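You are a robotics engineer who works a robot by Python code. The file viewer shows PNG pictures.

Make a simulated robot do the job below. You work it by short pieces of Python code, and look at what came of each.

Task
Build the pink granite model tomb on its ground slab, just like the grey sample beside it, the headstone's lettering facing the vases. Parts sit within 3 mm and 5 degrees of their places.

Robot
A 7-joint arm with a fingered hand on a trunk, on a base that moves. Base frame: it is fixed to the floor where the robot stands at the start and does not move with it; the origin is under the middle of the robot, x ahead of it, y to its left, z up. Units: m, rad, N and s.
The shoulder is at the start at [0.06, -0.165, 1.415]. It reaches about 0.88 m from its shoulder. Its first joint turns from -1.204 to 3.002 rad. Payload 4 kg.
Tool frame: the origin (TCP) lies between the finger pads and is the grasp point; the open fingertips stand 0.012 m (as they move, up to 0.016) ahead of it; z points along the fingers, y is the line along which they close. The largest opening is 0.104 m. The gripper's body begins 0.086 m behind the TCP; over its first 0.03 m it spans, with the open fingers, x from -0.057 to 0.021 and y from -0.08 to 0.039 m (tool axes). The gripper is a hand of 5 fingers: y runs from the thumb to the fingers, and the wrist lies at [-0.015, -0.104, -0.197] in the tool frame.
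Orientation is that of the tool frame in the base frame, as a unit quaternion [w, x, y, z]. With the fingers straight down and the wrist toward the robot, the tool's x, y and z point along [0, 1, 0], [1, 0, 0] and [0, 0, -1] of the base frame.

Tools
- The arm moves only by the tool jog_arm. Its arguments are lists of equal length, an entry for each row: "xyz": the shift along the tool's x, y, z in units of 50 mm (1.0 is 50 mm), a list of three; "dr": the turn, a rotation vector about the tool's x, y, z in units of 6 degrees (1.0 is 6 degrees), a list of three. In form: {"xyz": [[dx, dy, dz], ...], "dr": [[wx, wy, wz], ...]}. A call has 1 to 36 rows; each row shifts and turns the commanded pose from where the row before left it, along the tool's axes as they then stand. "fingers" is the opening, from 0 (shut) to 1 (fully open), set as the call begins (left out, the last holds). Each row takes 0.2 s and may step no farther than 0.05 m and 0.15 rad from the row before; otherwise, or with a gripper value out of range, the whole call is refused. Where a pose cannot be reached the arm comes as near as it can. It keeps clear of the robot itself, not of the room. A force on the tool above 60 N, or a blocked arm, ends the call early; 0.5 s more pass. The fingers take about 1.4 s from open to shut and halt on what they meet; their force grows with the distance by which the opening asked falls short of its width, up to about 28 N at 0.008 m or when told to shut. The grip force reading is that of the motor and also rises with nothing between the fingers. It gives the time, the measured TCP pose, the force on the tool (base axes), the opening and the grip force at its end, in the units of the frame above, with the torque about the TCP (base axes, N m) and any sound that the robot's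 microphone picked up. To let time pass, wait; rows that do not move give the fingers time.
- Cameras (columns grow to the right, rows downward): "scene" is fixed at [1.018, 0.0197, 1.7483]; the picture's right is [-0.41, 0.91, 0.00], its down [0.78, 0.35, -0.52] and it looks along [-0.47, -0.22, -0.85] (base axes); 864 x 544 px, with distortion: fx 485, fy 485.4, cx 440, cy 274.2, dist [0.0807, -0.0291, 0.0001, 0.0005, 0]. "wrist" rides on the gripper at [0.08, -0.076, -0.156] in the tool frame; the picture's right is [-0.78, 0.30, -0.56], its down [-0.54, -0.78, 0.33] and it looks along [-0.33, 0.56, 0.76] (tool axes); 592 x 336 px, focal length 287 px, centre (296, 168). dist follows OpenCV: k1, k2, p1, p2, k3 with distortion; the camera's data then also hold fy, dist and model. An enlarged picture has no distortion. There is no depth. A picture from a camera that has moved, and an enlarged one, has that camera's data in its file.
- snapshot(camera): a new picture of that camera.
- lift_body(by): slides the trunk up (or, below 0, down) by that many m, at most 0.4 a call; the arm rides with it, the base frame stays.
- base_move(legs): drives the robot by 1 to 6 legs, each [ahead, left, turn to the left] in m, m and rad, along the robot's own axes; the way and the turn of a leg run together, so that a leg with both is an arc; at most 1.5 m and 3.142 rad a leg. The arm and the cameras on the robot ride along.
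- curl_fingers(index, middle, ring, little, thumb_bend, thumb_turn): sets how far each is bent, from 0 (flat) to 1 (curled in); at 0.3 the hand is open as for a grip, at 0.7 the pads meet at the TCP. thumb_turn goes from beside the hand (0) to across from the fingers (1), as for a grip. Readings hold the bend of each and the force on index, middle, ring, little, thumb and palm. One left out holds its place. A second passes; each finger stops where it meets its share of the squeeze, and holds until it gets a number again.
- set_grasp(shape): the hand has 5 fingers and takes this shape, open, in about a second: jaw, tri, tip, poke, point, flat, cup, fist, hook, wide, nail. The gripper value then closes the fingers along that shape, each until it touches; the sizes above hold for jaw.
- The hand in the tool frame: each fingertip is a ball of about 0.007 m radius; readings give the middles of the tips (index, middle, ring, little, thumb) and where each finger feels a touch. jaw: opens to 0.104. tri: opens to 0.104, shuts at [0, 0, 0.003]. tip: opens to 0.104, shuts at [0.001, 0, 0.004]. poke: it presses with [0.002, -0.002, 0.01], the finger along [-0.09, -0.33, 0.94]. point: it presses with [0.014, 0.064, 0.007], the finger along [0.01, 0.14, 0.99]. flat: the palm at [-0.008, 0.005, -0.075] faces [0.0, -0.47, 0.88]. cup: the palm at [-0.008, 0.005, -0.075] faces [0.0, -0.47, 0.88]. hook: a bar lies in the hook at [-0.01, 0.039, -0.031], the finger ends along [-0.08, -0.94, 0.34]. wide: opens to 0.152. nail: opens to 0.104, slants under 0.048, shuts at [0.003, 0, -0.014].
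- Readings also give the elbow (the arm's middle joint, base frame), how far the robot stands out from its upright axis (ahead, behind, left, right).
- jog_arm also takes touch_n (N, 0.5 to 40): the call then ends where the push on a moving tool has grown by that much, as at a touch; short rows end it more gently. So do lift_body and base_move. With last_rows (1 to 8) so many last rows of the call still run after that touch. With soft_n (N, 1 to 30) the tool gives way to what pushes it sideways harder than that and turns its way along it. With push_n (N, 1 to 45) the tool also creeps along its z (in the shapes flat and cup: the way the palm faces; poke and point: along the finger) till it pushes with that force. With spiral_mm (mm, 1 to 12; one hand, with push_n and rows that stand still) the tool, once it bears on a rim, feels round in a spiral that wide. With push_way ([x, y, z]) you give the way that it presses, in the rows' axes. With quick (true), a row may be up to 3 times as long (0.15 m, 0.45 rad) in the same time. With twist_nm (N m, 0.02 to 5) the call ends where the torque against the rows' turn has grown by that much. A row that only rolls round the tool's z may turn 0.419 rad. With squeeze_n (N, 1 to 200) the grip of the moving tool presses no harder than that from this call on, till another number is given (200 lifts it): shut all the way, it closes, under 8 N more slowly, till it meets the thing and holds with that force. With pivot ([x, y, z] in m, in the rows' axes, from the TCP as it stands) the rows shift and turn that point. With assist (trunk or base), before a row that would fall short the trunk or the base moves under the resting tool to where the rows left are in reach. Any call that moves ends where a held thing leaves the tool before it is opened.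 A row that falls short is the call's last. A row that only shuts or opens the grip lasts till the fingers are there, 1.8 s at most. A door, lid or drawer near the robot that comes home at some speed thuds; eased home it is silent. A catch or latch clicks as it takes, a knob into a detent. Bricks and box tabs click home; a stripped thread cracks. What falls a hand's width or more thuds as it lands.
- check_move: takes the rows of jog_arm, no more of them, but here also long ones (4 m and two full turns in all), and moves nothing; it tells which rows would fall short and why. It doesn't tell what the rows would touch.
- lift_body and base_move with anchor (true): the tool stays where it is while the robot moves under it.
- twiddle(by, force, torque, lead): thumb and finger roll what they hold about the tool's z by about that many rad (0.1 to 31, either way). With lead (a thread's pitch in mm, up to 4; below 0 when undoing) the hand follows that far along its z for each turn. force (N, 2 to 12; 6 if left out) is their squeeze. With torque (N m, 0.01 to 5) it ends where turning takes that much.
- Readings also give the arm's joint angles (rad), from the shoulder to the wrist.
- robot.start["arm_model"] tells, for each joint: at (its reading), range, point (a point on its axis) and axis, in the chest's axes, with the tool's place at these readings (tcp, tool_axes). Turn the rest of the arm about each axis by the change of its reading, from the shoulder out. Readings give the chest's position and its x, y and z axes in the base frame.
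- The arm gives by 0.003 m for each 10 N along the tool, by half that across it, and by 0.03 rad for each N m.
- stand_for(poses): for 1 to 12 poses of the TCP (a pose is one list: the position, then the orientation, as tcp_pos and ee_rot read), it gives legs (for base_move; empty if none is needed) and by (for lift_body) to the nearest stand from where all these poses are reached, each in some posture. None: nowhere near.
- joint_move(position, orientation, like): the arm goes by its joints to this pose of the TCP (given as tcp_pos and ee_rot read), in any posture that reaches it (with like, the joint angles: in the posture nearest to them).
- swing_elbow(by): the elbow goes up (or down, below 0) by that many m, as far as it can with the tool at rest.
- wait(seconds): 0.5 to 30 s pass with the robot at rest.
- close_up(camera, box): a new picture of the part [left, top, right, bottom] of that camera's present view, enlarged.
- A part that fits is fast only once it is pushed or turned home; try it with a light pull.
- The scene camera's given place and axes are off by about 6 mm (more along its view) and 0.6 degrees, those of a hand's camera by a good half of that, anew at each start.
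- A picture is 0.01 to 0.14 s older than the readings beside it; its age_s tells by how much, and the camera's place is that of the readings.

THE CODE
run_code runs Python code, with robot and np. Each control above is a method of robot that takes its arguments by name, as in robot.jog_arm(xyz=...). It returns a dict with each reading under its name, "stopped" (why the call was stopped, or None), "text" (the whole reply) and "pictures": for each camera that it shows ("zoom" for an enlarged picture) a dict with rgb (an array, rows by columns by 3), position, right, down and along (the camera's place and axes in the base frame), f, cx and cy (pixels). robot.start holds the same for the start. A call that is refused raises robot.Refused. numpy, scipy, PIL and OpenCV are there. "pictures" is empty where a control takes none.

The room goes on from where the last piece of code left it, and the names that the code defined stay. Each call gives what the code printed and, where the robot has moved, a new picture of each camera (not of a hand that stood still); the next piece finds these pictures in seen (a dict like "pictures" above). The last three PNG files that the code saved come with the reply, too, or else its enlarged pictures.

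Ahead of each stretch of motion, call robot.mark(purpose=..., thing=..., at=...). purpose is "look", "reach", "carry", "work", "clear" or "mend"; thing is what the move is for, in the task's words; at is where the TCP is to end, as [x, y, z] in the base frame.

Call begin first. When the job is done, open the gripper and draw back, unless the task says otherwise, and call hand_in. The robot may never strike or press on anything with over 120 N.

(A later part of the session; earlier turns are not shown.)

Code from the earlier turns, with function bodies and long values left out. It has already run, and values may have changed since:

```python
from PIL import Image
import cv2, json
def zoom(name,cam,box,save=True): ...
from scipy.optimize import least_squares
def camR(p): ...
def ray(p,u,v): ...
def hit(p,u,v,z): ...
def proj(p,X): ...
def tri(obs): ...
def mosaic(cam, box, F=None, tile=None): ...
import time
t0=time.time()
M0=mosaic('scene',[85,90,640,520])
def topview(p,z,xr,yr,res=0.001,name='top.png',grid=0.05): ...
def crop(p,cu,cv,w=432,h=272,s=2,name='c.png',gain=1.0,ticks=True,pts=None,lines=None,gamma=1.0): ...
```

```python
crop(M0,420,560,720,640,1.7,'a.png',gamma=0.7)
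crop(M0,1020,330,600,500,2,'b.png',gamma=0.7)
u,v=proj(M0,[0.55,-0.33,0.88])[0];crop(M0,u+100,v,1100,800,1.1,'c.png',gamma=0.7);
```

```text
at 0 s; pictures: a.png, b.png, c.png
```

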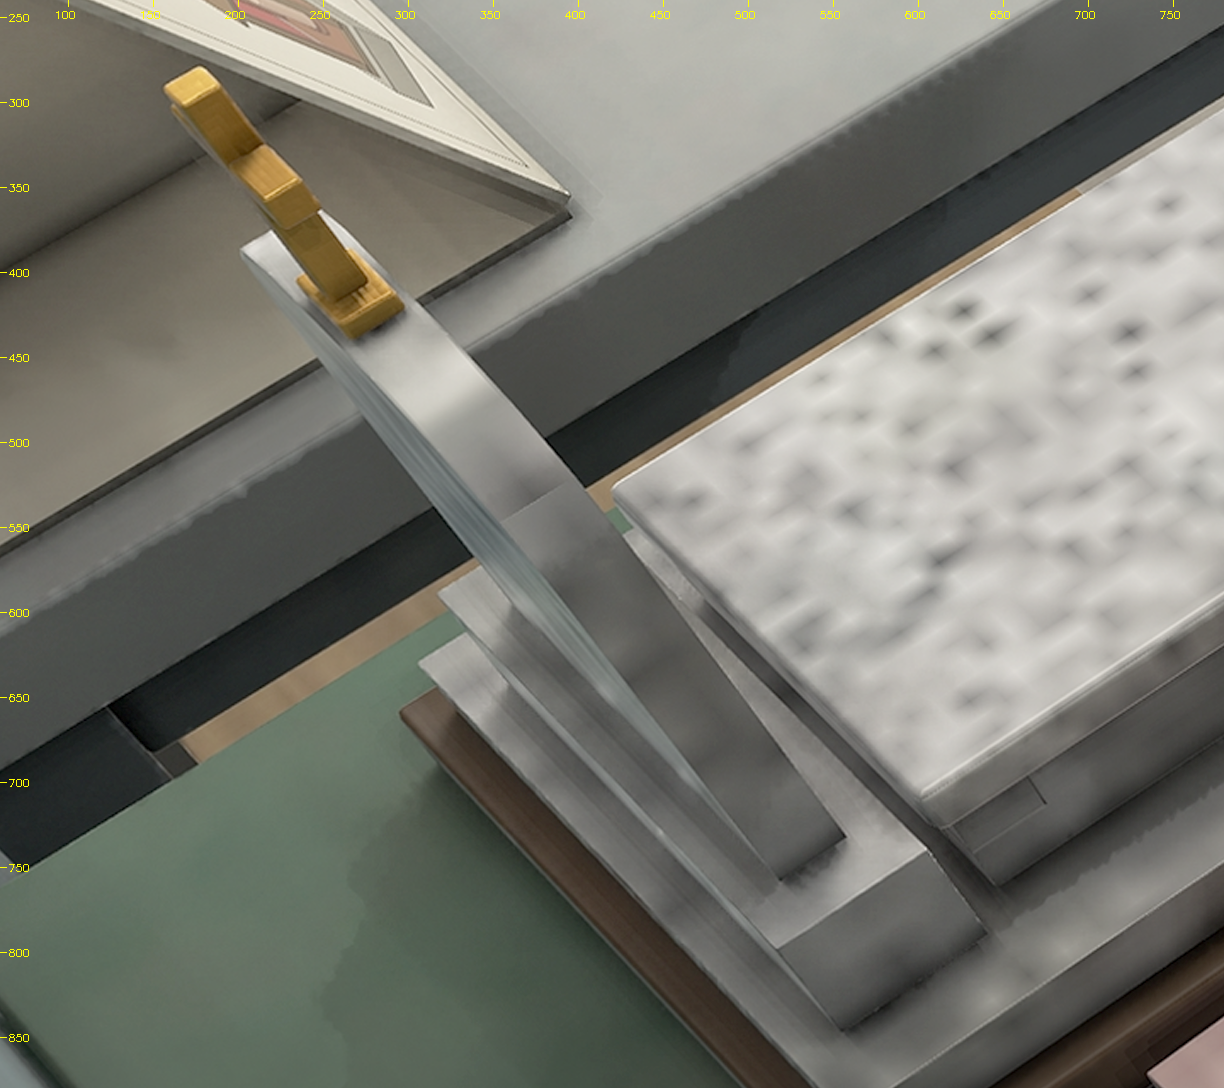

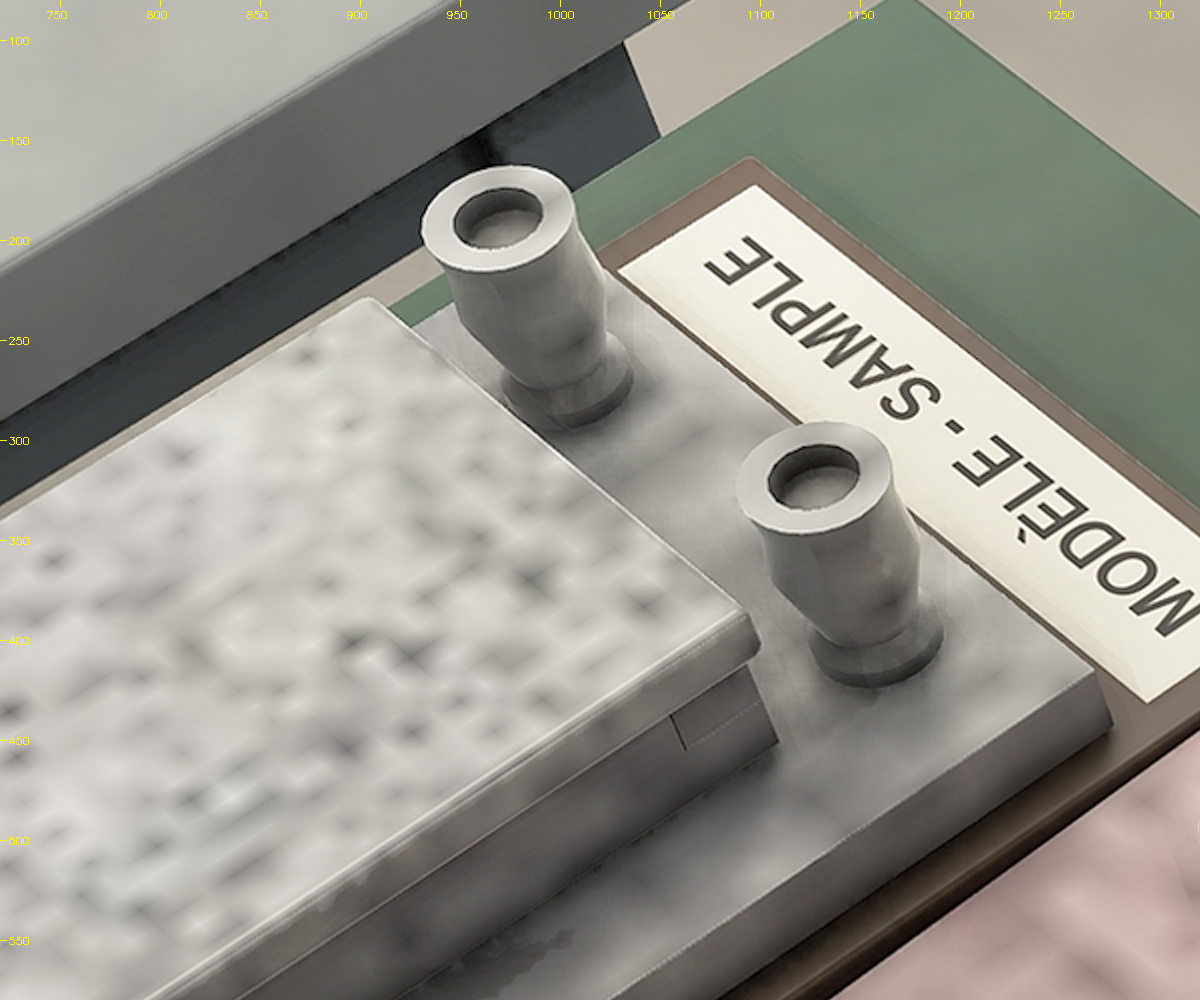

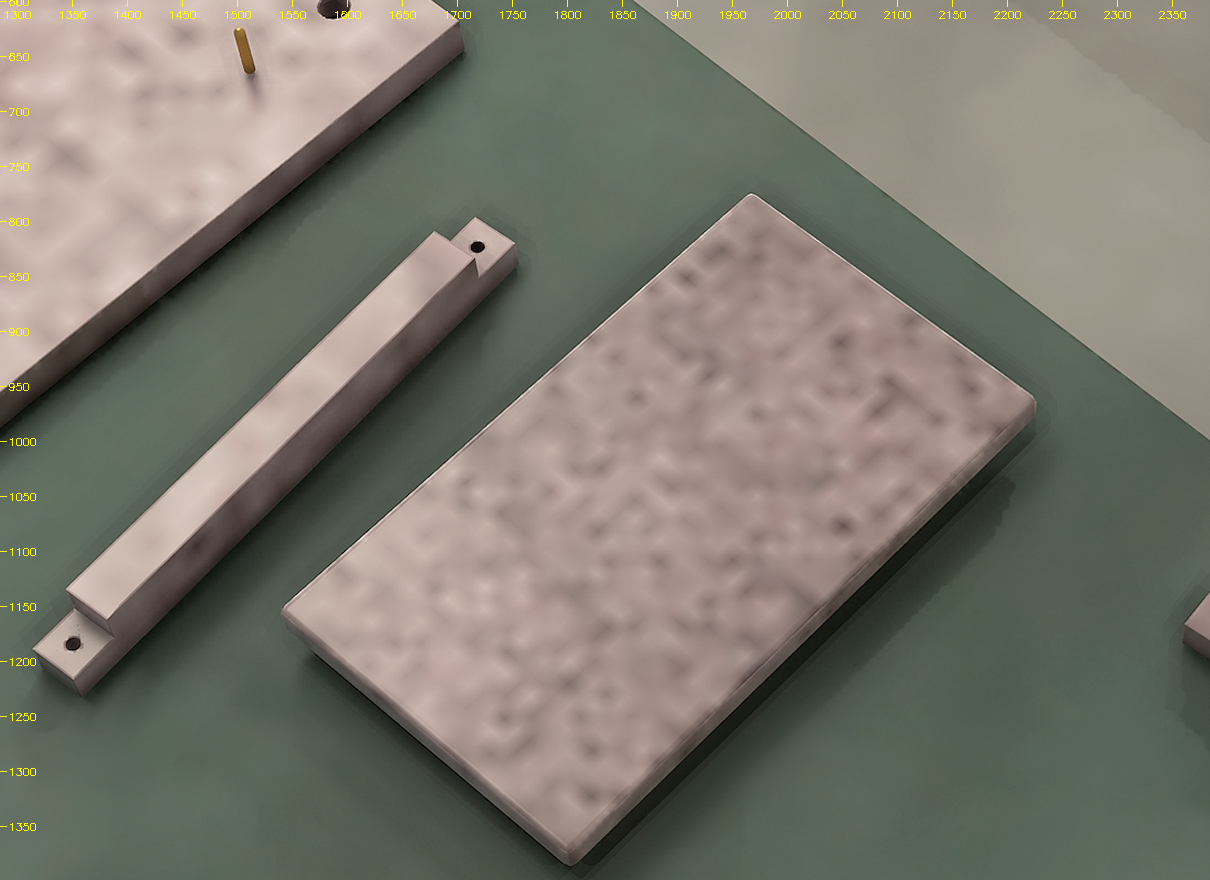

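```python
W0=mosaic('wrist',[55,0,375,260]);print(W0['rgb'].shape)
S0=robot.start['pictures']['scene']
print(robot.start['ee_rot'],robot.start['tcp_pos'],robot.start['chest position'],robot.start['robot x, y, heading'])
for n,(u,v) in dict(corner=(738,272),lwall=(540,535),back1=(400,62),back2=(555,162)).items(): print(n,hit(S0,u,v,0))
zt=0.875
def H(u,v,z): return hit(M0,u,v,z)
def vheight(ub,vb,ut,vt,zb,p=None):
    p=p or M0
    B=hit(p,ub,vb,zb); r=least_squares(lambda h:proj(p,B+[0,0,h[0]])[0]-[ut,vt],[0.02]); return B,r.x[0],r.fun
print('slab',vheight(1706,646,1701,617,zt))
zs=zt+0.016
print('pinBR',vheight(939.5,822,920,788,zs)); print('pinBL',vheight(1112.5,975.5,1095,943,zs))
print('longR',vheight(888,904,846,838,zs)); print('longL',vheight(1006,1012,967,948,zs))
print('pinFR',vheight(1336.5,526.5,1324,490,zs)); print('pinFL',vheight(1511,661.5,1500.5,625.5,zs))
print('plinth',vheight(2263,1982,2265,1958,zt))
print('kerb',vheight(2892,1520,2901,1506,zt))
Image.fromarray(cv2.resize(W0['rgb'],None,fx=0.6,fy=0.6,interpolation=cv2.INTER_AREA)).save('a.png')
```

```text
(1559, 1919, 3)
[0.0, 0.707, 0.707, 0.001] [0.2872, -0.4834, 1.1109] [0.0, -0.0047, 1.4143] [0.0016, 0.0018, 0.001]
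corner [-0.4755  0.691  -0.    ]
lwall [0.7842 0.2564 0.    ]
back1 [-1.1405 -1.214   0.    ]
back2 [-0.7702 -0.1802  0.    ]
slab (array([ 0.4066, -0.4198,  0.875 ]), np.float64(0.017028894724503526), array([ 0.1048, -0.0177]))
pinBR (array([ 0.6079, -0.6275,  0.891 ]), np.float64(0.02050540909728009), array([ 0.4423, -0.2461]))
pinBL (array([ 0.6383, -0.531 ,  0.891 ]), np.float64(0.020554745864319726), array([ 0.7238, -0.3694]))
longR (array([ 0.6459, -0.6222,  0.891 ]), np.float64(0.04028751364505006), array([ 1.4771, -0.8948]))
longL (array([ 0.6667, -0.5562,  0.891 ]), np.float64(0.0403506023416033), array([ 1.5273, -0.8821]))
pinFR (array([ 0.4244, -0.5725,  0.891 ]), np.float64(0.020621441923638108), array([ 0.8298, -0.2634]))
pinFL (array([ 0.4552, -0.4755,  0.891 ]), np.float64(0.020909628832715646), array([ 1.1375, -0.2934]))
plinth (array([ 0.7902, -0.0252,  0.875 ]), np.float64(0.025871018817676974), array([2.7499, 0.5572]))
kerb (array([0.5698, 0.1028, 0.875 ]), np.float64(0.01148684896283281), array([-0.4657, -0.2784]))
at 0 s; pictures: a.png
```

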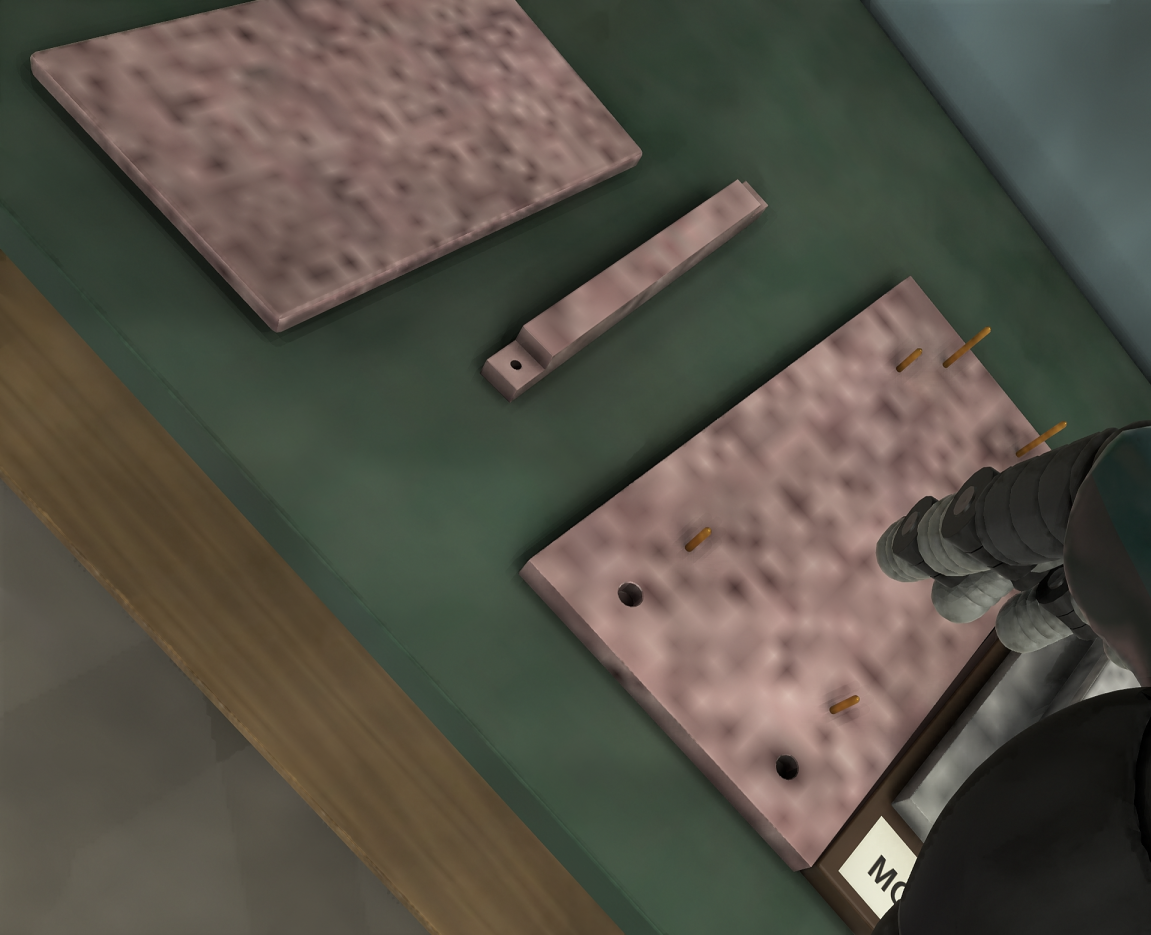

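```python
src=r'''
import numpy as np, cv2
from scipy.spatial.transform import Rotation as Rot
from scipy import ndimage as ndi
from scipy.optimize import least_squares
def Rz(a): c,s=np.cos(a),np.sin(a); return np.array([[c,-s,0],[s,c,0],[0,0,1.]])
def RV(v): return cv2.Rodrigues(np.asarray(v,float))[0]
def LV(R): return Rot.from_matrix(R).as_rotvec()
def boxedges(x0,x1,y0,y1,z0,z1,skip=()):
    E={}
    for iy,y in enumerate((y0,y1)):
        for iz,z in enumerate((z0,z1)): E['x%d%d'%(iy,iz)]=((x0,y,z),(x1,y,z))
    for ix,x in enumerate((x0,x1)):
        for iz,z in enumerate((z0,z1)): E['y%d%d'%(ix,iz)]=((x,y0,z),(x,y1,z))
        for iy,y in enumerate((y0,y1)): E['z%d%d'%(ix,iy)]=((x,y,z0),(x,y,z1))
    return [v for k,v in E.items() if k not in skip]
def prism(prof,w):
    # prof: closed polygon in (x,z), extruded in y
    E=[]
    for i in range(len(prof)):
        a,b=prof[i],prof[(i+1)%len(prof)]
        for y in(-w/2,w/2): E.append(((a[0],y,a[1]),(b[0],y,b[1])))
        E.append(((a[0],-w/2,a[1]),(a[0],w/2,a[1])))
    return E
def shape(kind,P):
    # local: x along the part, z up from its underside. returns edges, circles, pins, boxes
    E,C,N,B=[],[],[],[]
    if kind=='slab':
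        L,W,H=P['sL'],P['sW'],P['sH']; b=(-L/2,L/2,-W/2,W/2,0,H);E=boxedges(*b);B=[b]
        for s in(1,-1):
            C.append((P['vx'],s*P['vy'],H,P['vr']))
            N+= [(P['kx']-P['dL'],s*P['dS'],H,P['ph']),(P['kx']+P['dL'],s*P['dS'],H,P['ph']),(P['px'],s*P['dP'],H,P['ph2'])]
    elif kind=='long':
        L,w,h,l=P['lL']/2,P['kw'],P['kh'],P['lL2']/2; m=P['km']
        E=prism([(-L,0),(L,0),(L,m),(l,m),(l,h),(-l,h),(-l,m),(-L,m)],w)
        B=[(-L,L,-w/2,w/2,0,m),(-l,l,-w/2,w/2,0,h)]
        C=[(s*P['dL'],0,m,P['hr']) for s in(1,-1)]
    elif kind=='short':
        L,w,h,l=P['shL']/2,P['kw'],P['kh'],P['shL2']/2; m=P['km']
        E=prism([(-l,0),(l,0),(l,m),(L,m),(L,h),(-L,h),(-L,m),(-l,m)],w)
        B=[(-L,L,-w/2,w/2,m,h),(-l,l,-w/2,w/2,0,h)]
        C=[(s*P['dS'],0,h,P['hr']) for s in(1,-1)]
    elif kind=='plinth':
        b=(-P['pL']/2,P['pL']/2,-P['pW']/2,P['pW']/2,0,P['pH']);E=boxedges(*b);B=[b]
        C=[(s*P['dP'],0,P['pH'],P['hr2']) for s in(1,-1)]
    elif kind=='cover':
        b=(-P['cL']/2,P['cL']/2,-P['cW']/2,P['cW']/2,P['cz'],P['cH']);E=boxedges(*b,skip=('z00','z01','z10','z11'));B=[b]
    elif kind in EXTRA: E,C,N,B=EXTRA[kind](P)
    return E,C,N,B
EXTRA={}
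_ns={}
def samples(kind,P,camloc):
    E,C,N,B=shape(kind,P)
    if kind not in _ns: _ns[kind]=[int(np.clip(np.linalg.norm(np.subtract(b,a))/0.004,3,30)) for a,b in E]
    X,T,K=[],[],[]
    for (a,b),n in zip(E,_ns[kind]):
        a,b=np.array(a),np.array(b);t=(np.arange(n)+1)/(n+1)
        X.append(a+t[:,None]*(b-a));T.append(np.tile((b-a)/np.linalg.norm(b-a),(n,1)));K+=[0]*n
    th=np.arange(16)*np.pi/8;cs=np.stack([np.cos(th),np.sin(th),0*th],1);tg=np.stack([-np.sin(th),np.cos(th),0*th],1)
    for x,y,z,r in C: X.append([x,y,z]+r*cs);T.append(tg);K+=[1]*16
    for x,y,z,h in N:
        r=P['pr'];d=camloc-[x,y,z];d=np.array([d[0],d[1],0]);d/=np.linalg.norm(d);sd=np.array([-d[1],d[0],0])
        zz=np.linspace(0.002,h-0.004,6)[:,None]*[0,0,1]
        for s in(1,-1): X.append([x,y,z]+zz+s*r*sd);T.append(np.tile([0,0,1.],(6,1)));K+=[2]*6
        for a in(-0.5,0,0.5):
            e=np.cos(a)*d+np.sin(a)*sd;X.append([[x,y,z]+r*e]);T.append([[-e[1],e[0],0]]);K+=[3]
        X.append([[x,y,z+h]-0.0009*d]);T.append([sd]);K+=[3]
    return np.concatenate(X),np.concatenate(T),np.array(K)
def hidden(X,o,boxes,eps=0.0003):
    hid=np.zeros(len(X),bool)
    for R,t,b in boxes:
        lo=np.array(b[0::2])+eps;hi=np.array(b[1::2])-eps
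        ol=(o-t)@R;d=(X-t)@R-ol;d=np.where(abs(d)<1e-12,1e-12,d)
        t1=(lo-ol)/d;t2=(hi-ol)/d
        tn=np.minimum(t1,t2).max(1);tf=np.maximum(t1,t2).min(1)
        hid|=(tn<tf)&(tn<1)&(tf>0)
    return hid
def pj(cam,X):
    R,o,f,cx,cy=cam;c=(np.atleast_2d(X)-o)@R
    return np.stack([cx+f*c[:,0]/c[:,2],cy+f*c[:,1]/c[:,2]],1)
def measure(img,uv,tn,K,w,sig=1.0,tl=3,thr=2.0,colour=None):
    nn=np.stack([-tn[:,1],tn[:,0]],1);s=np.arange(-w-6,w+6.01,0.5);a=np.linspace(-1,1,5)
    tl_=np.where(K==0,tl,np.where(K==2,tl*.7,tl*0.3))
    G=uv[:,None,None,:]+s[None,:,None,None]*nn[:,None,None,:]+(a[None,None,:,None]*tl_[:,None,None,None])*tn[:,None,None,:]
    g=(G-0.5).astype(np.float32)
    pr=cv2.remap(img,g[...,0].reshape(len(uv),-1),g[...,1].reshape(len(uv),-1),cv2.INTER_LINEAR).reshape(len(uv),len(s),5,3).astype(float)
    blank=(pr.max(3)==0).any((1,2))
    pr=pr.mean(2)
    d=ndi.gaussian_filter1d(pr,sig*2,axis=1,order=1)*2
    m=np.linalg.norm(d,axis=2)/1.7
    yel=np.abs(d[...,0]*0.5+d[...,1]*0.5-d[...,2])
    m=np.where((K>=2)[:,None],yel,m)
    ins=np.abs(s)<=w
    loc=np.zeros_like(m,bool);loc[:,1:-1]=(m[:,1:-1]>=m[:,:-2])&(m[:,1:-1]>m[:,2:])
    sc=np.where(loc&ins,m*np.exp(-0.5*(s/(w*0.7))**2),0);i=sc.argmax(1).clip(1,len(s)-2);r=np.arange(len(uv))
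    den=m[r,i-1]-2*m[r,i]+m[r,i+1];off=s[i]+0.25*(m[r,i-1]-m[r,i+1])/np.where(abs(den)<1e-9,-1,den)
    ok=(sc.max(1)>0)&(m[r,i]>thr)&~blank
    A,Bc=pr[r,(i-7).clip(0)],pr[r,(i+7).clip(0,len(s)-1)]
    pink=lambda c:(c[:,0]>c[:,1]*1.10+1)&(c[:,0]>35)
    ok&=pink(A)|pink(Bc)
    return uv+off[:,None]*nn,nn,ok
'''
open('geo.py','w').write(src);exec(src)
def Hh(u,v,z): return hit(M0,u,v,z)
zt=0.875;zs=zt+0.017
c1,c2,c3=Hh(1701,617,zs),Hh(1394,391,zs),Hh(735,871,zs)
ctr=(c1+c3)/2;ax=c3-c2;yaw=np.arctan2(ax[1],ax[0]);print(ctr,np.linalg.norm(ax),np.linalg.norm(c1-c2),np.degrees(yaw))
loc=lambda X:(X-ctr)@Rz(yaw)
for n,(u,v) in dict(BR=(939.5,822),BL=(1112.5,975.5),LR=(888,904),LL=(1006,1012),FR=(1336.5,526.5),FL=(1511,661.5),vR=(1410,470.5),vL=(1587.5,604.5)).items(): print(n,loc(Hh(u,v,zs)))
def two(a,b,z):
    A,B=Hh(*a,z),Hh(*b,z);d=B-A;return (A+B)/2,np.arctan2(d[1],d[0]),np.linalg.norm(d)
print('L1',two((1718.5,823),(1350.5,1184),zt+0.0115))
print('S1',two((2226.5,1529.5),(2457.5,1762.5),zt+0.022))
print('PL',two((2044,1681),(2215.5,1834),zt+0.025))
print('PLw',two((2002,1569),(1924,1649),zt+0.025),two((2002,1569),(2343,1870),zt+0.025))
print('S1w',two((2228,1492),(2186,1528),zt+0.022),two((2228,1492),(2500,1765),zt+0.022))
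print('cov',two((1967,772),(1538,1153),zt+0.02),two((1967,772),(2228,962),zt+0.02),two((1967,772),(1803,1372),zt+0.02))
u,v=proj(M0,[0.59,0.03,0.88])[0];crop(M0,u,v,900,800,1.3,'a.png',gamma=0.7);
```

```text
[ 0.5319 -0.5503  0.892 ] 0.3175882468840417 0.17821525809115935 -16.649331610405824
BR [ 0.0951 -0.0513  0.    ]
BL [ 0.0966  0.0497 -0.    ]
LR [ 0.13   -0.0354 -0.    ]
LL [0.131  0.0337 0.    ]
FR [-0.0962 -0.0512 -0.    ]
FL [-0.0945  0.0504 -0.    ]
vR [-0.1351 -0.0517 -0.    ]
vL [-0.1332  0.0518 -0.    ]
L1 (array([ 0.5806, -0.3904,  0.8865]), np.float64(-0.21854554333920073), np.float64(0.19163707318654843))
S1 (array([ 0.6912, -0.0424,  0.897 ]), np.float64(1.159139018511277), np.float64(0.10111530512873217))
PL (array([ 0.7517, -0.0864,  0.9   ]), np.float64(1.2521594656119837), np.float64(0.06954695115202936))
PLw (array([ 0.7301, -0.1519,  0.9   ]), np.float64(-0.3050047985265292), np.float64(0.03512343221328441)) (array([ 0.7351, -0.0809,  0.9   ]), np.float64(1.2504275526444475), np.float64(0.1385819193691248))
S1w (array([ 0.6674, -0.0969,  0.897 ]), np.float64(-0.4070467176470474), np.float64(0.018241382393132475)) (array([ 0.683 , -0.0387,  0.897 ]), np.float64(1.1578141915098674), np.float64(0.1191396884515707))
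cov (array([ 0.5372, -0.3245,  0.895 ]), np.float64(-0.29070140170563424), np.float64(0.2161914014619658)) (array([ 0.4526, -0.2332,  0.895 ]), np.float64(1.266718159910294), np.float64(0.1264287139503011)) (array([ 0.5552, -0.2645,  0.895 ]), np.float64(0.23371831986212652), np.float64(0.24981148116975077))
at 0 s; pictures: a.png
```

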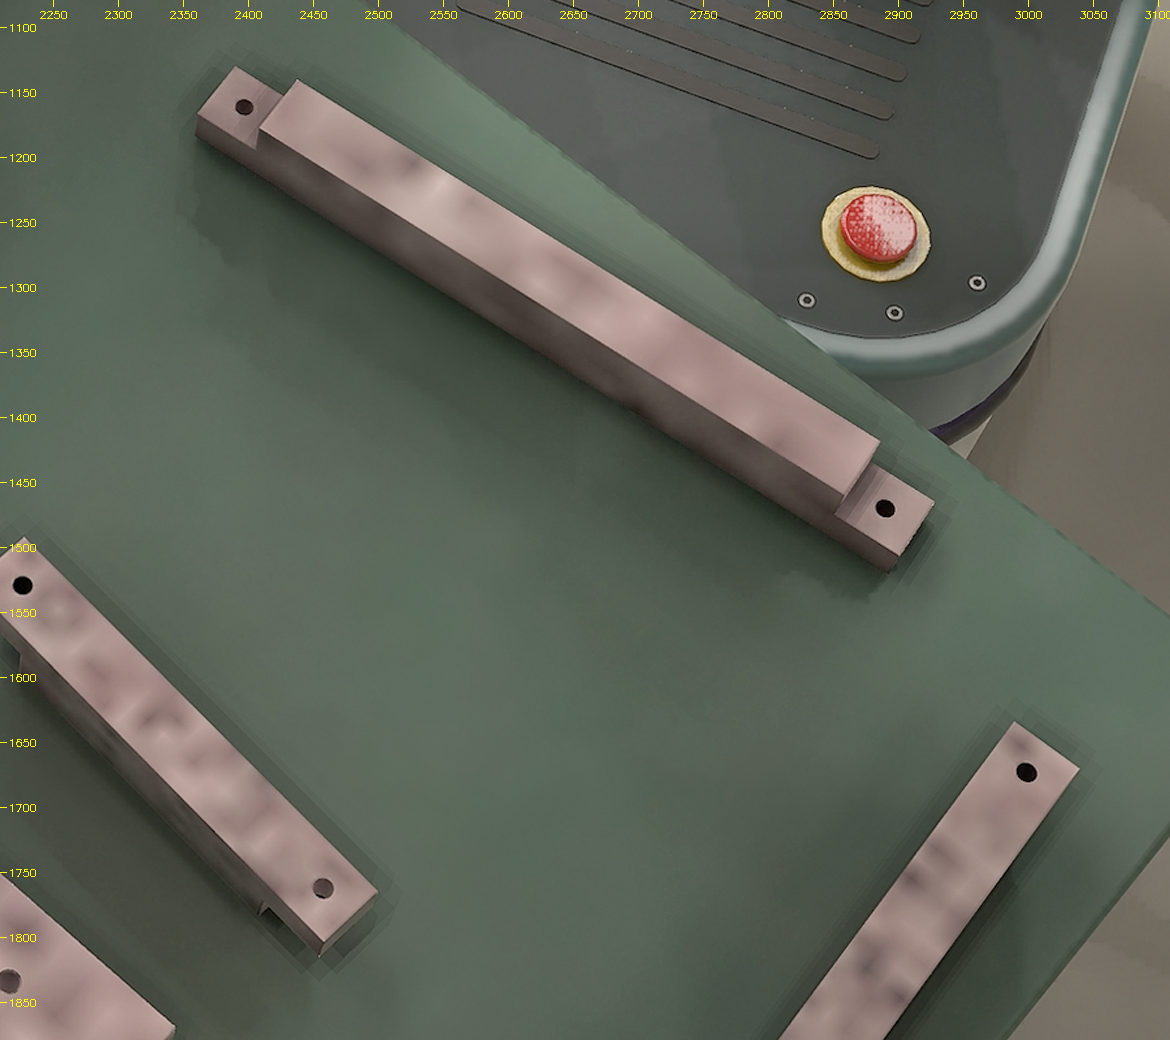

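```python
src2=r'''
def q2R(q): return Rot.from_quat([q[1],q[2],q[3],q[0]]).as_matrix()
def R2q(R): x,y,z,w=Rot.from_matrix(R).as_quat(); return [float(w),float(x),float(y),float(z)]
def V(P,k,n=3): return np.array([P.get(k+str(i),0.) for i in range(n)])
def setV(P,k,v,sig=None):
    for i,x in enumerate(v):
        P[k+str(i)]=float(x)
        if sig is not None: PRI[k+str(i)]=(float(x),sig[i] if hasattr(sig,'__len__') else sig)
def toolpose(pid,P):
    R,t=TOOL[pid]; return RV(V(P,'nr%s_'%pid))@R,t+V(P,'np%s_'%pid)
def getcam(pic,P):
    if pic['cam']=='scene':
        return RV(V(P,'scr'))@pic['R0'],pic['position']+V(P,'scp'),pic['f'],pic['cx'],pic['cy']
    R,t=toolpose(pic['pid'],P)
    return R@RM@RV(V(P,'wcr')),t+R@(TM+V(P,'wcp')),pic['f']*(1+P.get('wf',0)),pic['cx'],pic['cy']
def objpose(key,P,pid=None):
    mode=MODE[key]
    if mode[0]=='table':
        return Rz(P[key+'_2']),np.array([P[key+'_0'],P[key+'_1'],P['zt']+(P[mode[1]] if len(mode)>1 else 0)])
    if mode[0]=='free':
        v=V(P,key+'_',6);return Rz(v[5])@RV([v[3],v[4],0]),v[:3]
    if mode[0]=='on':
        R,t=objpose(mode[1],P);v=V(P,key+'_',6);return R@Rz(v[5])@RV([v[3],v[4],0]),t+R@(v[:3]+[0,0,P['sH']])
    if mode[0]=='hand':
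        R,t=toolpose(pid,P);v=V(P,key+'_',6);return R@mode[1]@RV(v[3:]),t+R@v[:3]
def associate(pic,P,w,sig=1.0,only=None):
    cam=getcam(pic,P);boxes=[]
    for key in pic['objs']+pic.get('occ',[]):
        R,t=objpose(key,P,pic.get('pid'));boxes+=[(R,t,b) for b in shape(KIND[key],P)[3]]
    pic.setdefault('A',{});h,wd=pic['rgb'].shape[:2]
    for key in pic['objs']:
        if only and key not in only: continue
        pic['A'].pop(key,None)
        R,t=objpose(key,P,pic.get('pid'));X,T,K=samples(KIND[key],P,(cam[1]-t)@R);X=X@R.T+t;T=T@R.T
        uv=pj(cam,X);tn=pj(cam,X+T*1e-4)-uv;ln=np.linalg.norm(tn,axis=1);tn/=np.maximum(ln,1e-9)[:,None]
        dep=(X-cam[1])@cam[0][:,2]
        v=~hidden(X,cam[1],boxes)&(uv[:,0]>8)&(uv[:,1]>8)&(uv[:,0]<wd-8)&(uv[:,1]<h-8)&(dep>0.03)&(ln*1e4*dep/cam[2]>0.2)
        if 'mask' in pic: v&=~pic['mask'][uv[:,1].clip(0,h-1).astype(int),uv[:,0].clip(0,wd-1).astype(int)]
        idx=np.where(v)[0]
        if len(idx)==0: continue
        m,nn,ok=measure(pic['rgb'],uv[idx],tn[idx],K[idx],w,sig*pic.get('blur',1))
        if ok.any(): pic['A'][key]=(idx[ok],m[ok],nn[ok],K[idx][ok],dep[idx][ok]/cam[2])
def picres(pic,P,keys=None):
    cam=getcam(pic,P);out=[]
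    for key,(idx,m,nn,K,mmpx) in pic.get('A',{}).items():
        R,t=objpose(key,P,pic.get('pid'));X=samples(KIND[key],P,(cam[1]-t)@R)[0][idx]@R.T+t
        r=((pj(cam,X)-m)*nn).sum(1)/np.sqrt(0.6**2+(0.00012/mmpx)**2)
        out.append(r*np.where(K==0,KW.get(KIND[key],1.0),1.4))
    for fn,uv,s in pic.get('pts',[]): out.append((pj(cam,fn(P))[0]-uv)/s)
    return np.concatenate(out) if out else np.zeros(0)
KW={'cover':0.35}
class Track(dict):
    def __init__(s,d): super().__init__(d); s.used=set()
    def __getitem__(s,k): s.used.add(k); return dict.__getitem__(s,k)
    def get(s,k,d=None): s.used.add(k); return dict.get(s,k,d)
def solve(pics,P,free,it=4,c=2.0,verbose=False):
    free=list(free);ix={k:i for i,k in enumerate(free)};dep=[]
    for p in pics:
        T=Track(P);picres(p,T);dep.append([k for k in free if k in T.used])
    for _ in range(it):
        Hs=np.zeros((len(free),)*2);g=np.zeros(len(free));rs=[]
        for p,dk in zip(pics,dep):
            r=picres(p,P);rs.append(r)
            if not len(r) or not dk: continue
            J=np.zeros((len(r),len(dk)))
            for j,k in enumerate(dk):
                o=P[k];P[k]=o+1e-6;J[:,j]=(picres(p,P)-r)/1e-6;P[k]=o
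            w=0.25/(1+(r/c)**2)**2 if c<5 else 0.25/(1+(r/c)**2)
            ii=[ix[k] for k in dk];Hs[np.ix_(ii,ii)]+=J.T@(J*w[:,None]);g[ii]+=J.T@(w*r)
        for k,i in ix.items():
            m,s=PRI.get(k,(P[k],0.05));Hs[i,i]+=1/s**2;g[i]+=(P[k]-m)/s**2
        d=-np.linalg.solve(Hs,g)
        for k,i in ix.items(): P[k]+=d[i]
    sd=dict(zip(free,np.sqrt(np.diag(np.linalg.inv(Hs)))))
    if verbose: print('res',[(len(r),round(float(np.median(abs(r))),2)) if len(r) else None for r in rs])
    return sd
def overlay(pic,P,keys=None,name='a.png',box=None,s=None,gamma=0.75,dots=True):
    cam=getcam(pic,P);pts=[];boxes=[]
    for key in pic['objs']+pic.get('occ',[]):
        R,t=objpose(key,P,pic.get('pid'));boxes+=[(R,t,b) for b in shape(KIND[key],P)[3]]
    for key in keys or pic['objs']:
        R,t=objpose(key,P,pic.get('pid'));X=samples(KIND[key],P,(cam[1]-t)@R)[0]@R.T+t
        X=X[~hidden(X,cam[1],boxes)&((X-cam[1])@cam[0][:,2]>0.02)];pts.append(pj(cam,X))
    pts=np.concatenate(pts);h,w=pic['rgb'].shape[:2]
    if box is None: box=[max(0,pts[:,0].min()-30),max(0,pts[:,1].min()-30),min(w,pts[:,0].max()+30),min(h,pts[:,1].max()+30)]
    l,t_,r,b=[int(x) for x in box];s=s or min(1200/(r-l),900/(b-t_),4)
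    M=np.array([[s,0,-s*l+(s-1)/2],[0,s,-s*t_+(s-1)/2]],float)
    src=pic['rgb'] if s>=0.8 else cv2.GaussianBlur(pic['rgb'],(0,0),0.35/s)
    im=cv2.warpAffine(src,M,(int((r-l)*s),int((b-t_)*s)),flags=cv2.INTER_CUBIC);im=(255*(im/255.)**gamma).astype(np.uint8)
    if dots:
        for q in pts:
            if abs(q).max()<1e4: cv2.circle(im,(int(((q[0]-l)*s-.5)*16),int(((q[1]-t_)*s-.5)*16)),16,(0,255,255),-1,cv2.LINE_AA,4)
    if name: Image.fromarray(im).save(name)
    return im
'''
open('ba.py','w').write(src2);exec(src2)
PRI={};TOOL={};MODE={};KIND={}
P=dict(zt=0.875,sL=0.3176,sW=0.178,sH=0.017,vx=-0.1342,vy=0.0518,vr=0.0055,kx=0.0,dL=0.0956,dS=0.0506,ph=0.0215,ph2=0.041,px=0.1305,dP=0.0346,pr=0.002,
 lL=0.2095,lL2=0.173,kw=0.018,kh=0.022,km=0.011,hr=0.0026,shL=0.119,shL2=0.083,pL=0.1386,pW=0.035,pH=0.025,hr2=0.0028,cL=0.216,cW=0.126,cz=0.008,cH=0.02,wf=0.0)
DIM=[k for k in P if k not in('wf',)]
for k in DIM: PRI[k]=(P[k],0.003)
PRI['zt']=(0.875,0.02)
setV(P,'scr',[0,0,0],0.008);setV(P,'scp',[0,0,0],0.006);setV(P,'wcr',[0,0,0],0.005);setV(P,'wcp',[0,0,0],0.003)
w0=robot.start['pictures']['wrist'];Rt0=q2R(robot.start['ee_rot'])
RM=Rt0.T@camR(w0);TM=Rt0.T@(w0['position']-robot.start['tcp_pos']);print(RM,TM)
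def addobj(key,kind,mode,v,sig=None): MODE[key]=mode;KIND[key]=kind;setV(P,key+'_',v,sig);return [key+'_%d'%i for i in range(len(v))]
def addpose(pid,wp,tcp):
    R=camR(wp)@RM.T;TOOL[pid]=(R,np.array(tcp,float));setV(P,'nr%s_'%pid,[0,0,0],0.0015);setV(P,'np%s_'%pid,[0,0,0],0.0004)
    return ['nr%s_%d'%(pid,i) for i in range(3)]+['np%s_%d'%(pid,i) for i in range(3)]
OB={}
OB['slab']=addobj('slab','slab',('table',),[0.5321,-0.5507,np.radians(-17.1)])
OB['L1']=addobj('L1','long',('table',),[0.5806,-0.3904,-0.2185])
m,a,l=two((2397,1161),(2889.5,1470),0.886);OB['L2']=addobj('L2','long',('table',),[m[0],m[1],a]);print(l)
OB['S1']=addobj('S1','short',('table',),[0.6912,-0.0424,1.159])
A=Hh(2998.5,1673,0.897);d=Hh(2798,1903,0.897)-Hh(2989,1634,0.897);d=Hh(2790,1903,0.897)-Hh(2989,1634,0.897);d/=np.linalg.norm(d);m=A+d*0.0506
OB['S2']=addobj('S2','short',('table',),[m[0],m[1],np.arctan2(d[1],d[0])])
OB['PL']=addobj('PL','plinth',('table',),[0.7517,-0.0864,1.2515])
OB['CV']=addobj('CV','cover',('table',),[0.5552,-0.2645,-0.297])
M0.update(cam='scene',R0=camR(M0),objs=['slab','L1','L2','S1','S2','PL','CV'])
NP={0:addpose(0,w0,robot.start['tcp_pos'])}
W0.update(cam='wrist',pid=0,objs=['slab','L1','CV'])
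ks=lambda *n:[a+str(i) for a in n for i in range(3)]
allob=sum(OB.values(),[])
for w,c in((8,6),(5,3),(3,2),(3,2)):
    associate(M0,P,w);sd=solve([M0],P,allob+[k for k in DIM if k!='zt']+ks('scr'),3,c,True)
print({k:round(P[k]*1000,2) for k in DIM},V(P,'scr'))
overlay(M0,P,['slab'],'a.png');overlay(M0,P,['L2','S1','S2','PL'],'b.png');overlay(M0,P,['L1','CV'],'c.png');
```

```text
[[-0.7756 -0.5348 -0.3354]
 [ 0.2964 -0.7776  0.5545]
 [-0.5573  0.3307  0.7616]] [ 0.0802 -0.0754 -0.1578]
0.19068790386836323
res [(1116, 0.29)]
res [(1127, 0.2)]
res [(1099, 0.17)]
res [(1094, 0.16)]
{'zt': 875.0, 'sL': np.float64(314.69), 'sW': np.float64(177.01), 'sH': np.float64(15.63), 'vx': np.float64(-132.98), 'vy': np.float64(51.28), 'vr': np.float64(5.81), 'kx': np.float64(-0.03), 'dL': np.float64(94.54), 'dS': np.float64(50.19), 'ph': np.float64(21.28), 'ph2': np.float64(40.78), 'px': np.float64(128.98), 'dP': np.float64(34.52), 'pr': np.float64(1.78), 'lL': np.float64(206.66), 'lL2': np.float64(170.42), 'kw': np.float64(17.68), 'kh': np.float64(23.29), 'km': np.float64(11.5), 'hr': np.float64(2.42), 'shL': np.float64(118.08), 'shL2': np.float64(82.23), 'pL': np.float64(137.91), 'pW': np.float64(35.27), 'pH': np.float64(26.4), 'hr2': np.float64(2.76), 'cL': np.float64(211.91), 'cW': np.float64(123.98), 'cz': np.float64(7.49), 'cH': np.float64(19.21)} [-0.0041 -0.016  -0.    ]
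at 0 s; pictures: a.png, b.png, c.png
```

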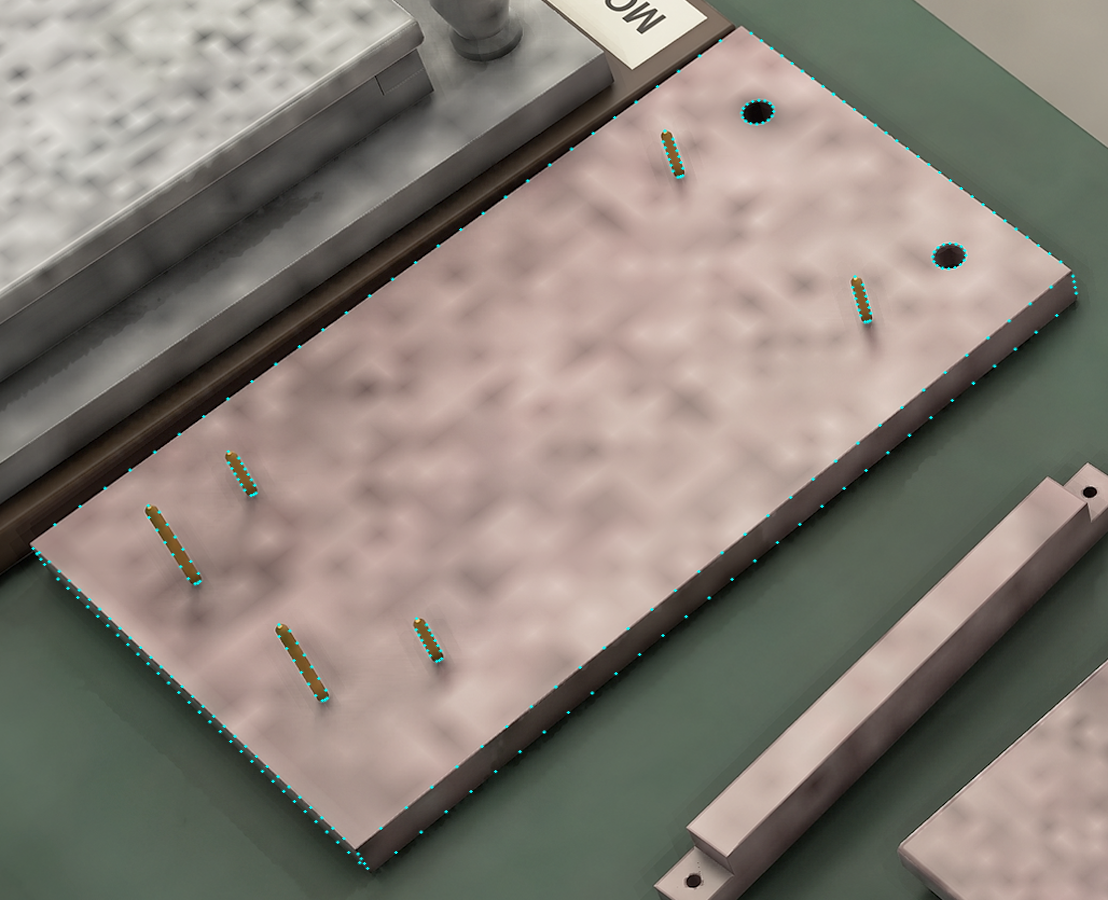

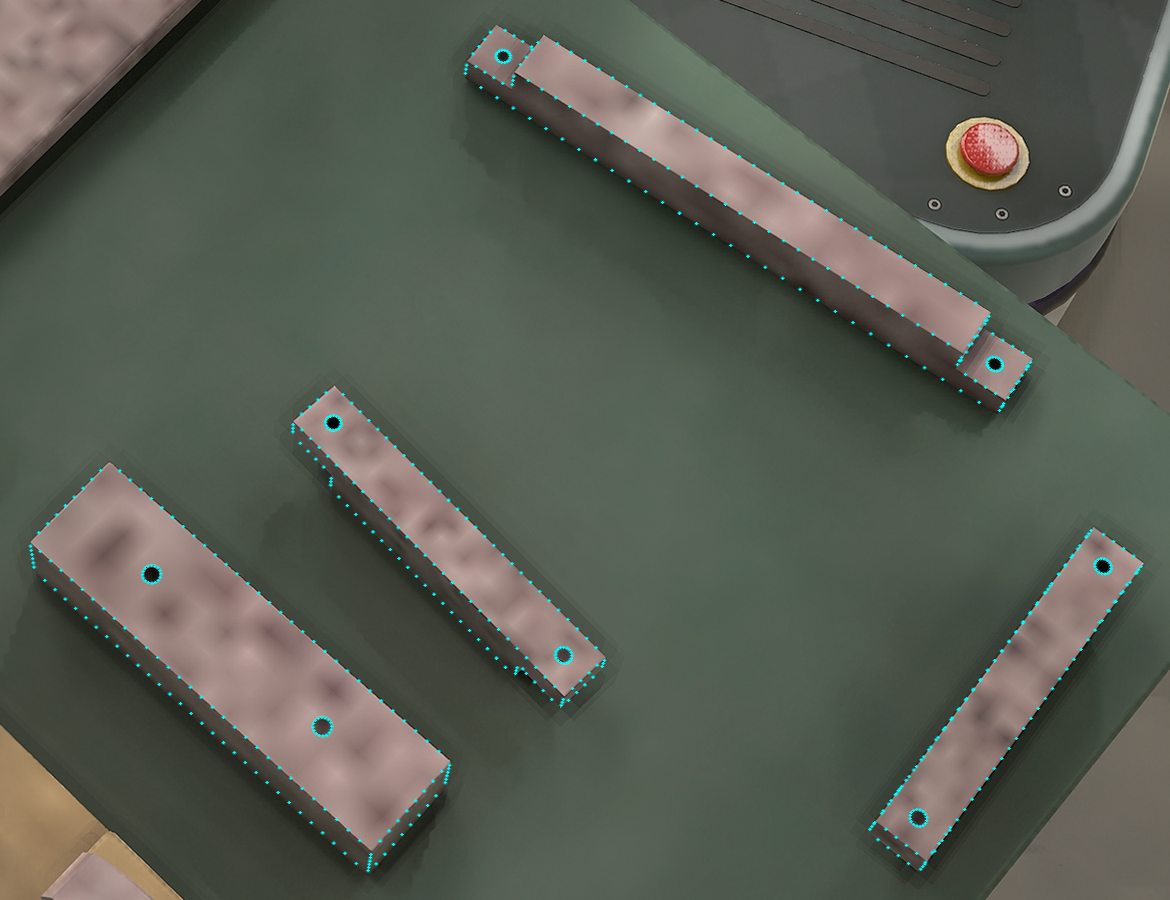

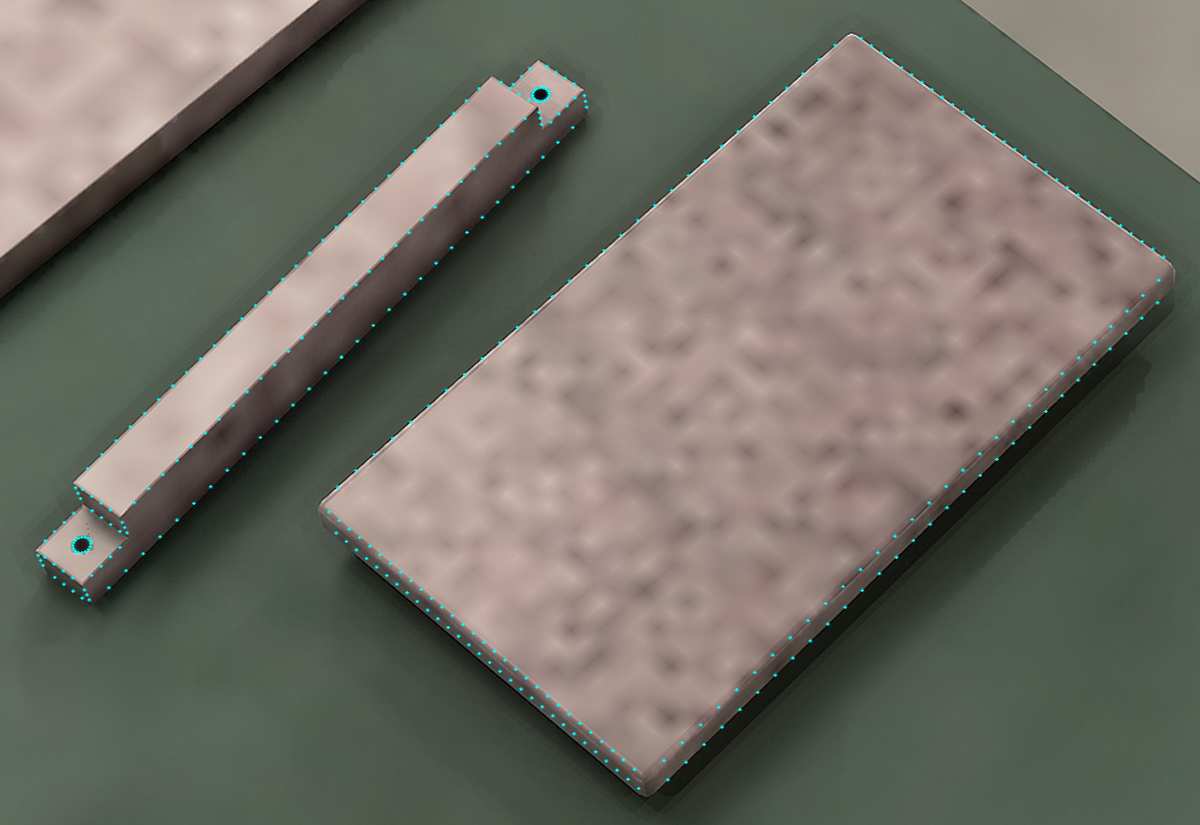

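```python
def onobj(key,fn,pid=None):
    def f(P):
        R,t=objpose(key,P,pid);return R@np.array(fn(P))+t
    return f
W0['pts']=[(onobj('slab',lambda P:(P['vx'],P['vy'],P['sH'])),np.array([630,594])/0.6,2),(onobj('slab',lambda P:(P['vx'],-P['vy'],P['sH'])),np.array([787,767])/0.6,2),
 (onobj('L1',lambda P:(-P['dL'],0,P['km'])),np.array([516,365])/0.6,2),(onobj('slab',lambda P:(P['dL'],P['dS'],P['sH'])),np.array([900,368])/0.6,3),(onobj('slab',lambda P:(P['sL']/2,P['sW']/2,P['sH'])),np.array([911,277])/0.6,3)]
CAL=ks('scr','scp','wcr','wcp')
for k in DIM:
    if k!='zt': PRI[k]=(P[k],max(0.002,abs(P[k])*0.03))
sd=solve([M0,W0],P,allob+DIM+CAL+NP[0],6,100,True)
W0['pts']=[]
for w,c in((6,6),(4,3),(3,2)):
    associate(M0,P,3);associate(W0,P,w);sd=solve([M0,W0],P,allob+DIM+CAL+NP[0],3,c,True)
def show(keys,sd): print(' '.join('%s=%.2f(%.2f)'%(k,P[k]*1000,sd.get(k,0)*1000) for k in keys))
show(DIM,sd);show(CAL,sd);show(allob,sd)
overlay(W0,P,None,'a.png');
```

```text
res [(1094, 0.2), (10, 0.78)]
res [(1095, 0.25), (545, 0.39)]
res [(1099, 0.2), (564, 0.26)]
res [(1097, 0.19), (557, 0.25)]
zt=858.73(3.69) sL=316.86(1.58) sW=178.18(0.90) sH=15.46(0.17) vx=-133.89(0.67) vy=51.60(0.27) vr=5.75(0.07) kx=0.07(0.08) dL=95.18(0.47) dS=50.56(0.26) ph=21.42(0.24) ph2=41.12(0.32) px=129.98(0.65) dP=34.71(0.18) pr=1.80(0.03) lL=208.13(1.05) lL2=171.69(0.87) kw=17.83(0.10) kh=23.22(0.21) km=11.37(0.18) hr=2.43(0.03) shL=118.95(0.62) shL2=82.67(0.80) pL=138.73(0.77) pW=35.49(0.22) pH=27.25(1.48) hr2=2.78(0.06) cL=213.43(1.09) cW=124.92(0.67) cz=8.88(0.42) cH=19.75(0.29)
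scr0=-3.20(0.88) scr1=-15.94(0.85) scr2=-4.61(3.70) scp0=2.36(4.36) scp1=-5.14(3.96) scp2=-10.09(3.36) wcr0=2.99(2.50) wcr1=-4.31(1.97) wcr2=-2.99(3.02) wcp0=1.29(2.76) wcp1=-0.59(2.80) wcp2=-2.89(2.70)
slab_0=544.80(2.94) slab_1=-557.47(3.04) slab_2=-310.80(3.71) L1_0=594.88(2.91) L1_1=-396.64(2.85) L1_2=-232.65(3.74) L2_0=555.27(3.06) L2_1=-2.52(3.18) L2_2=1347.97(3.80) S1_0=706.85(3.29) S1_1=-48.76(3.23) S1_2=1155.78(3.94) S2_0=682.24(3.49) S2_1=123.84(3.64) S2_2=-290.50(3.80) PL_0=767.15(3.42) PL_1=-93.05(3.24) PL_2=1248.06(3.91) CV_0=570.37(2.86) CV_1=-270.43(2.81) CV_2=-304.22(4.04)
at 0 s; pictures: a.png
```

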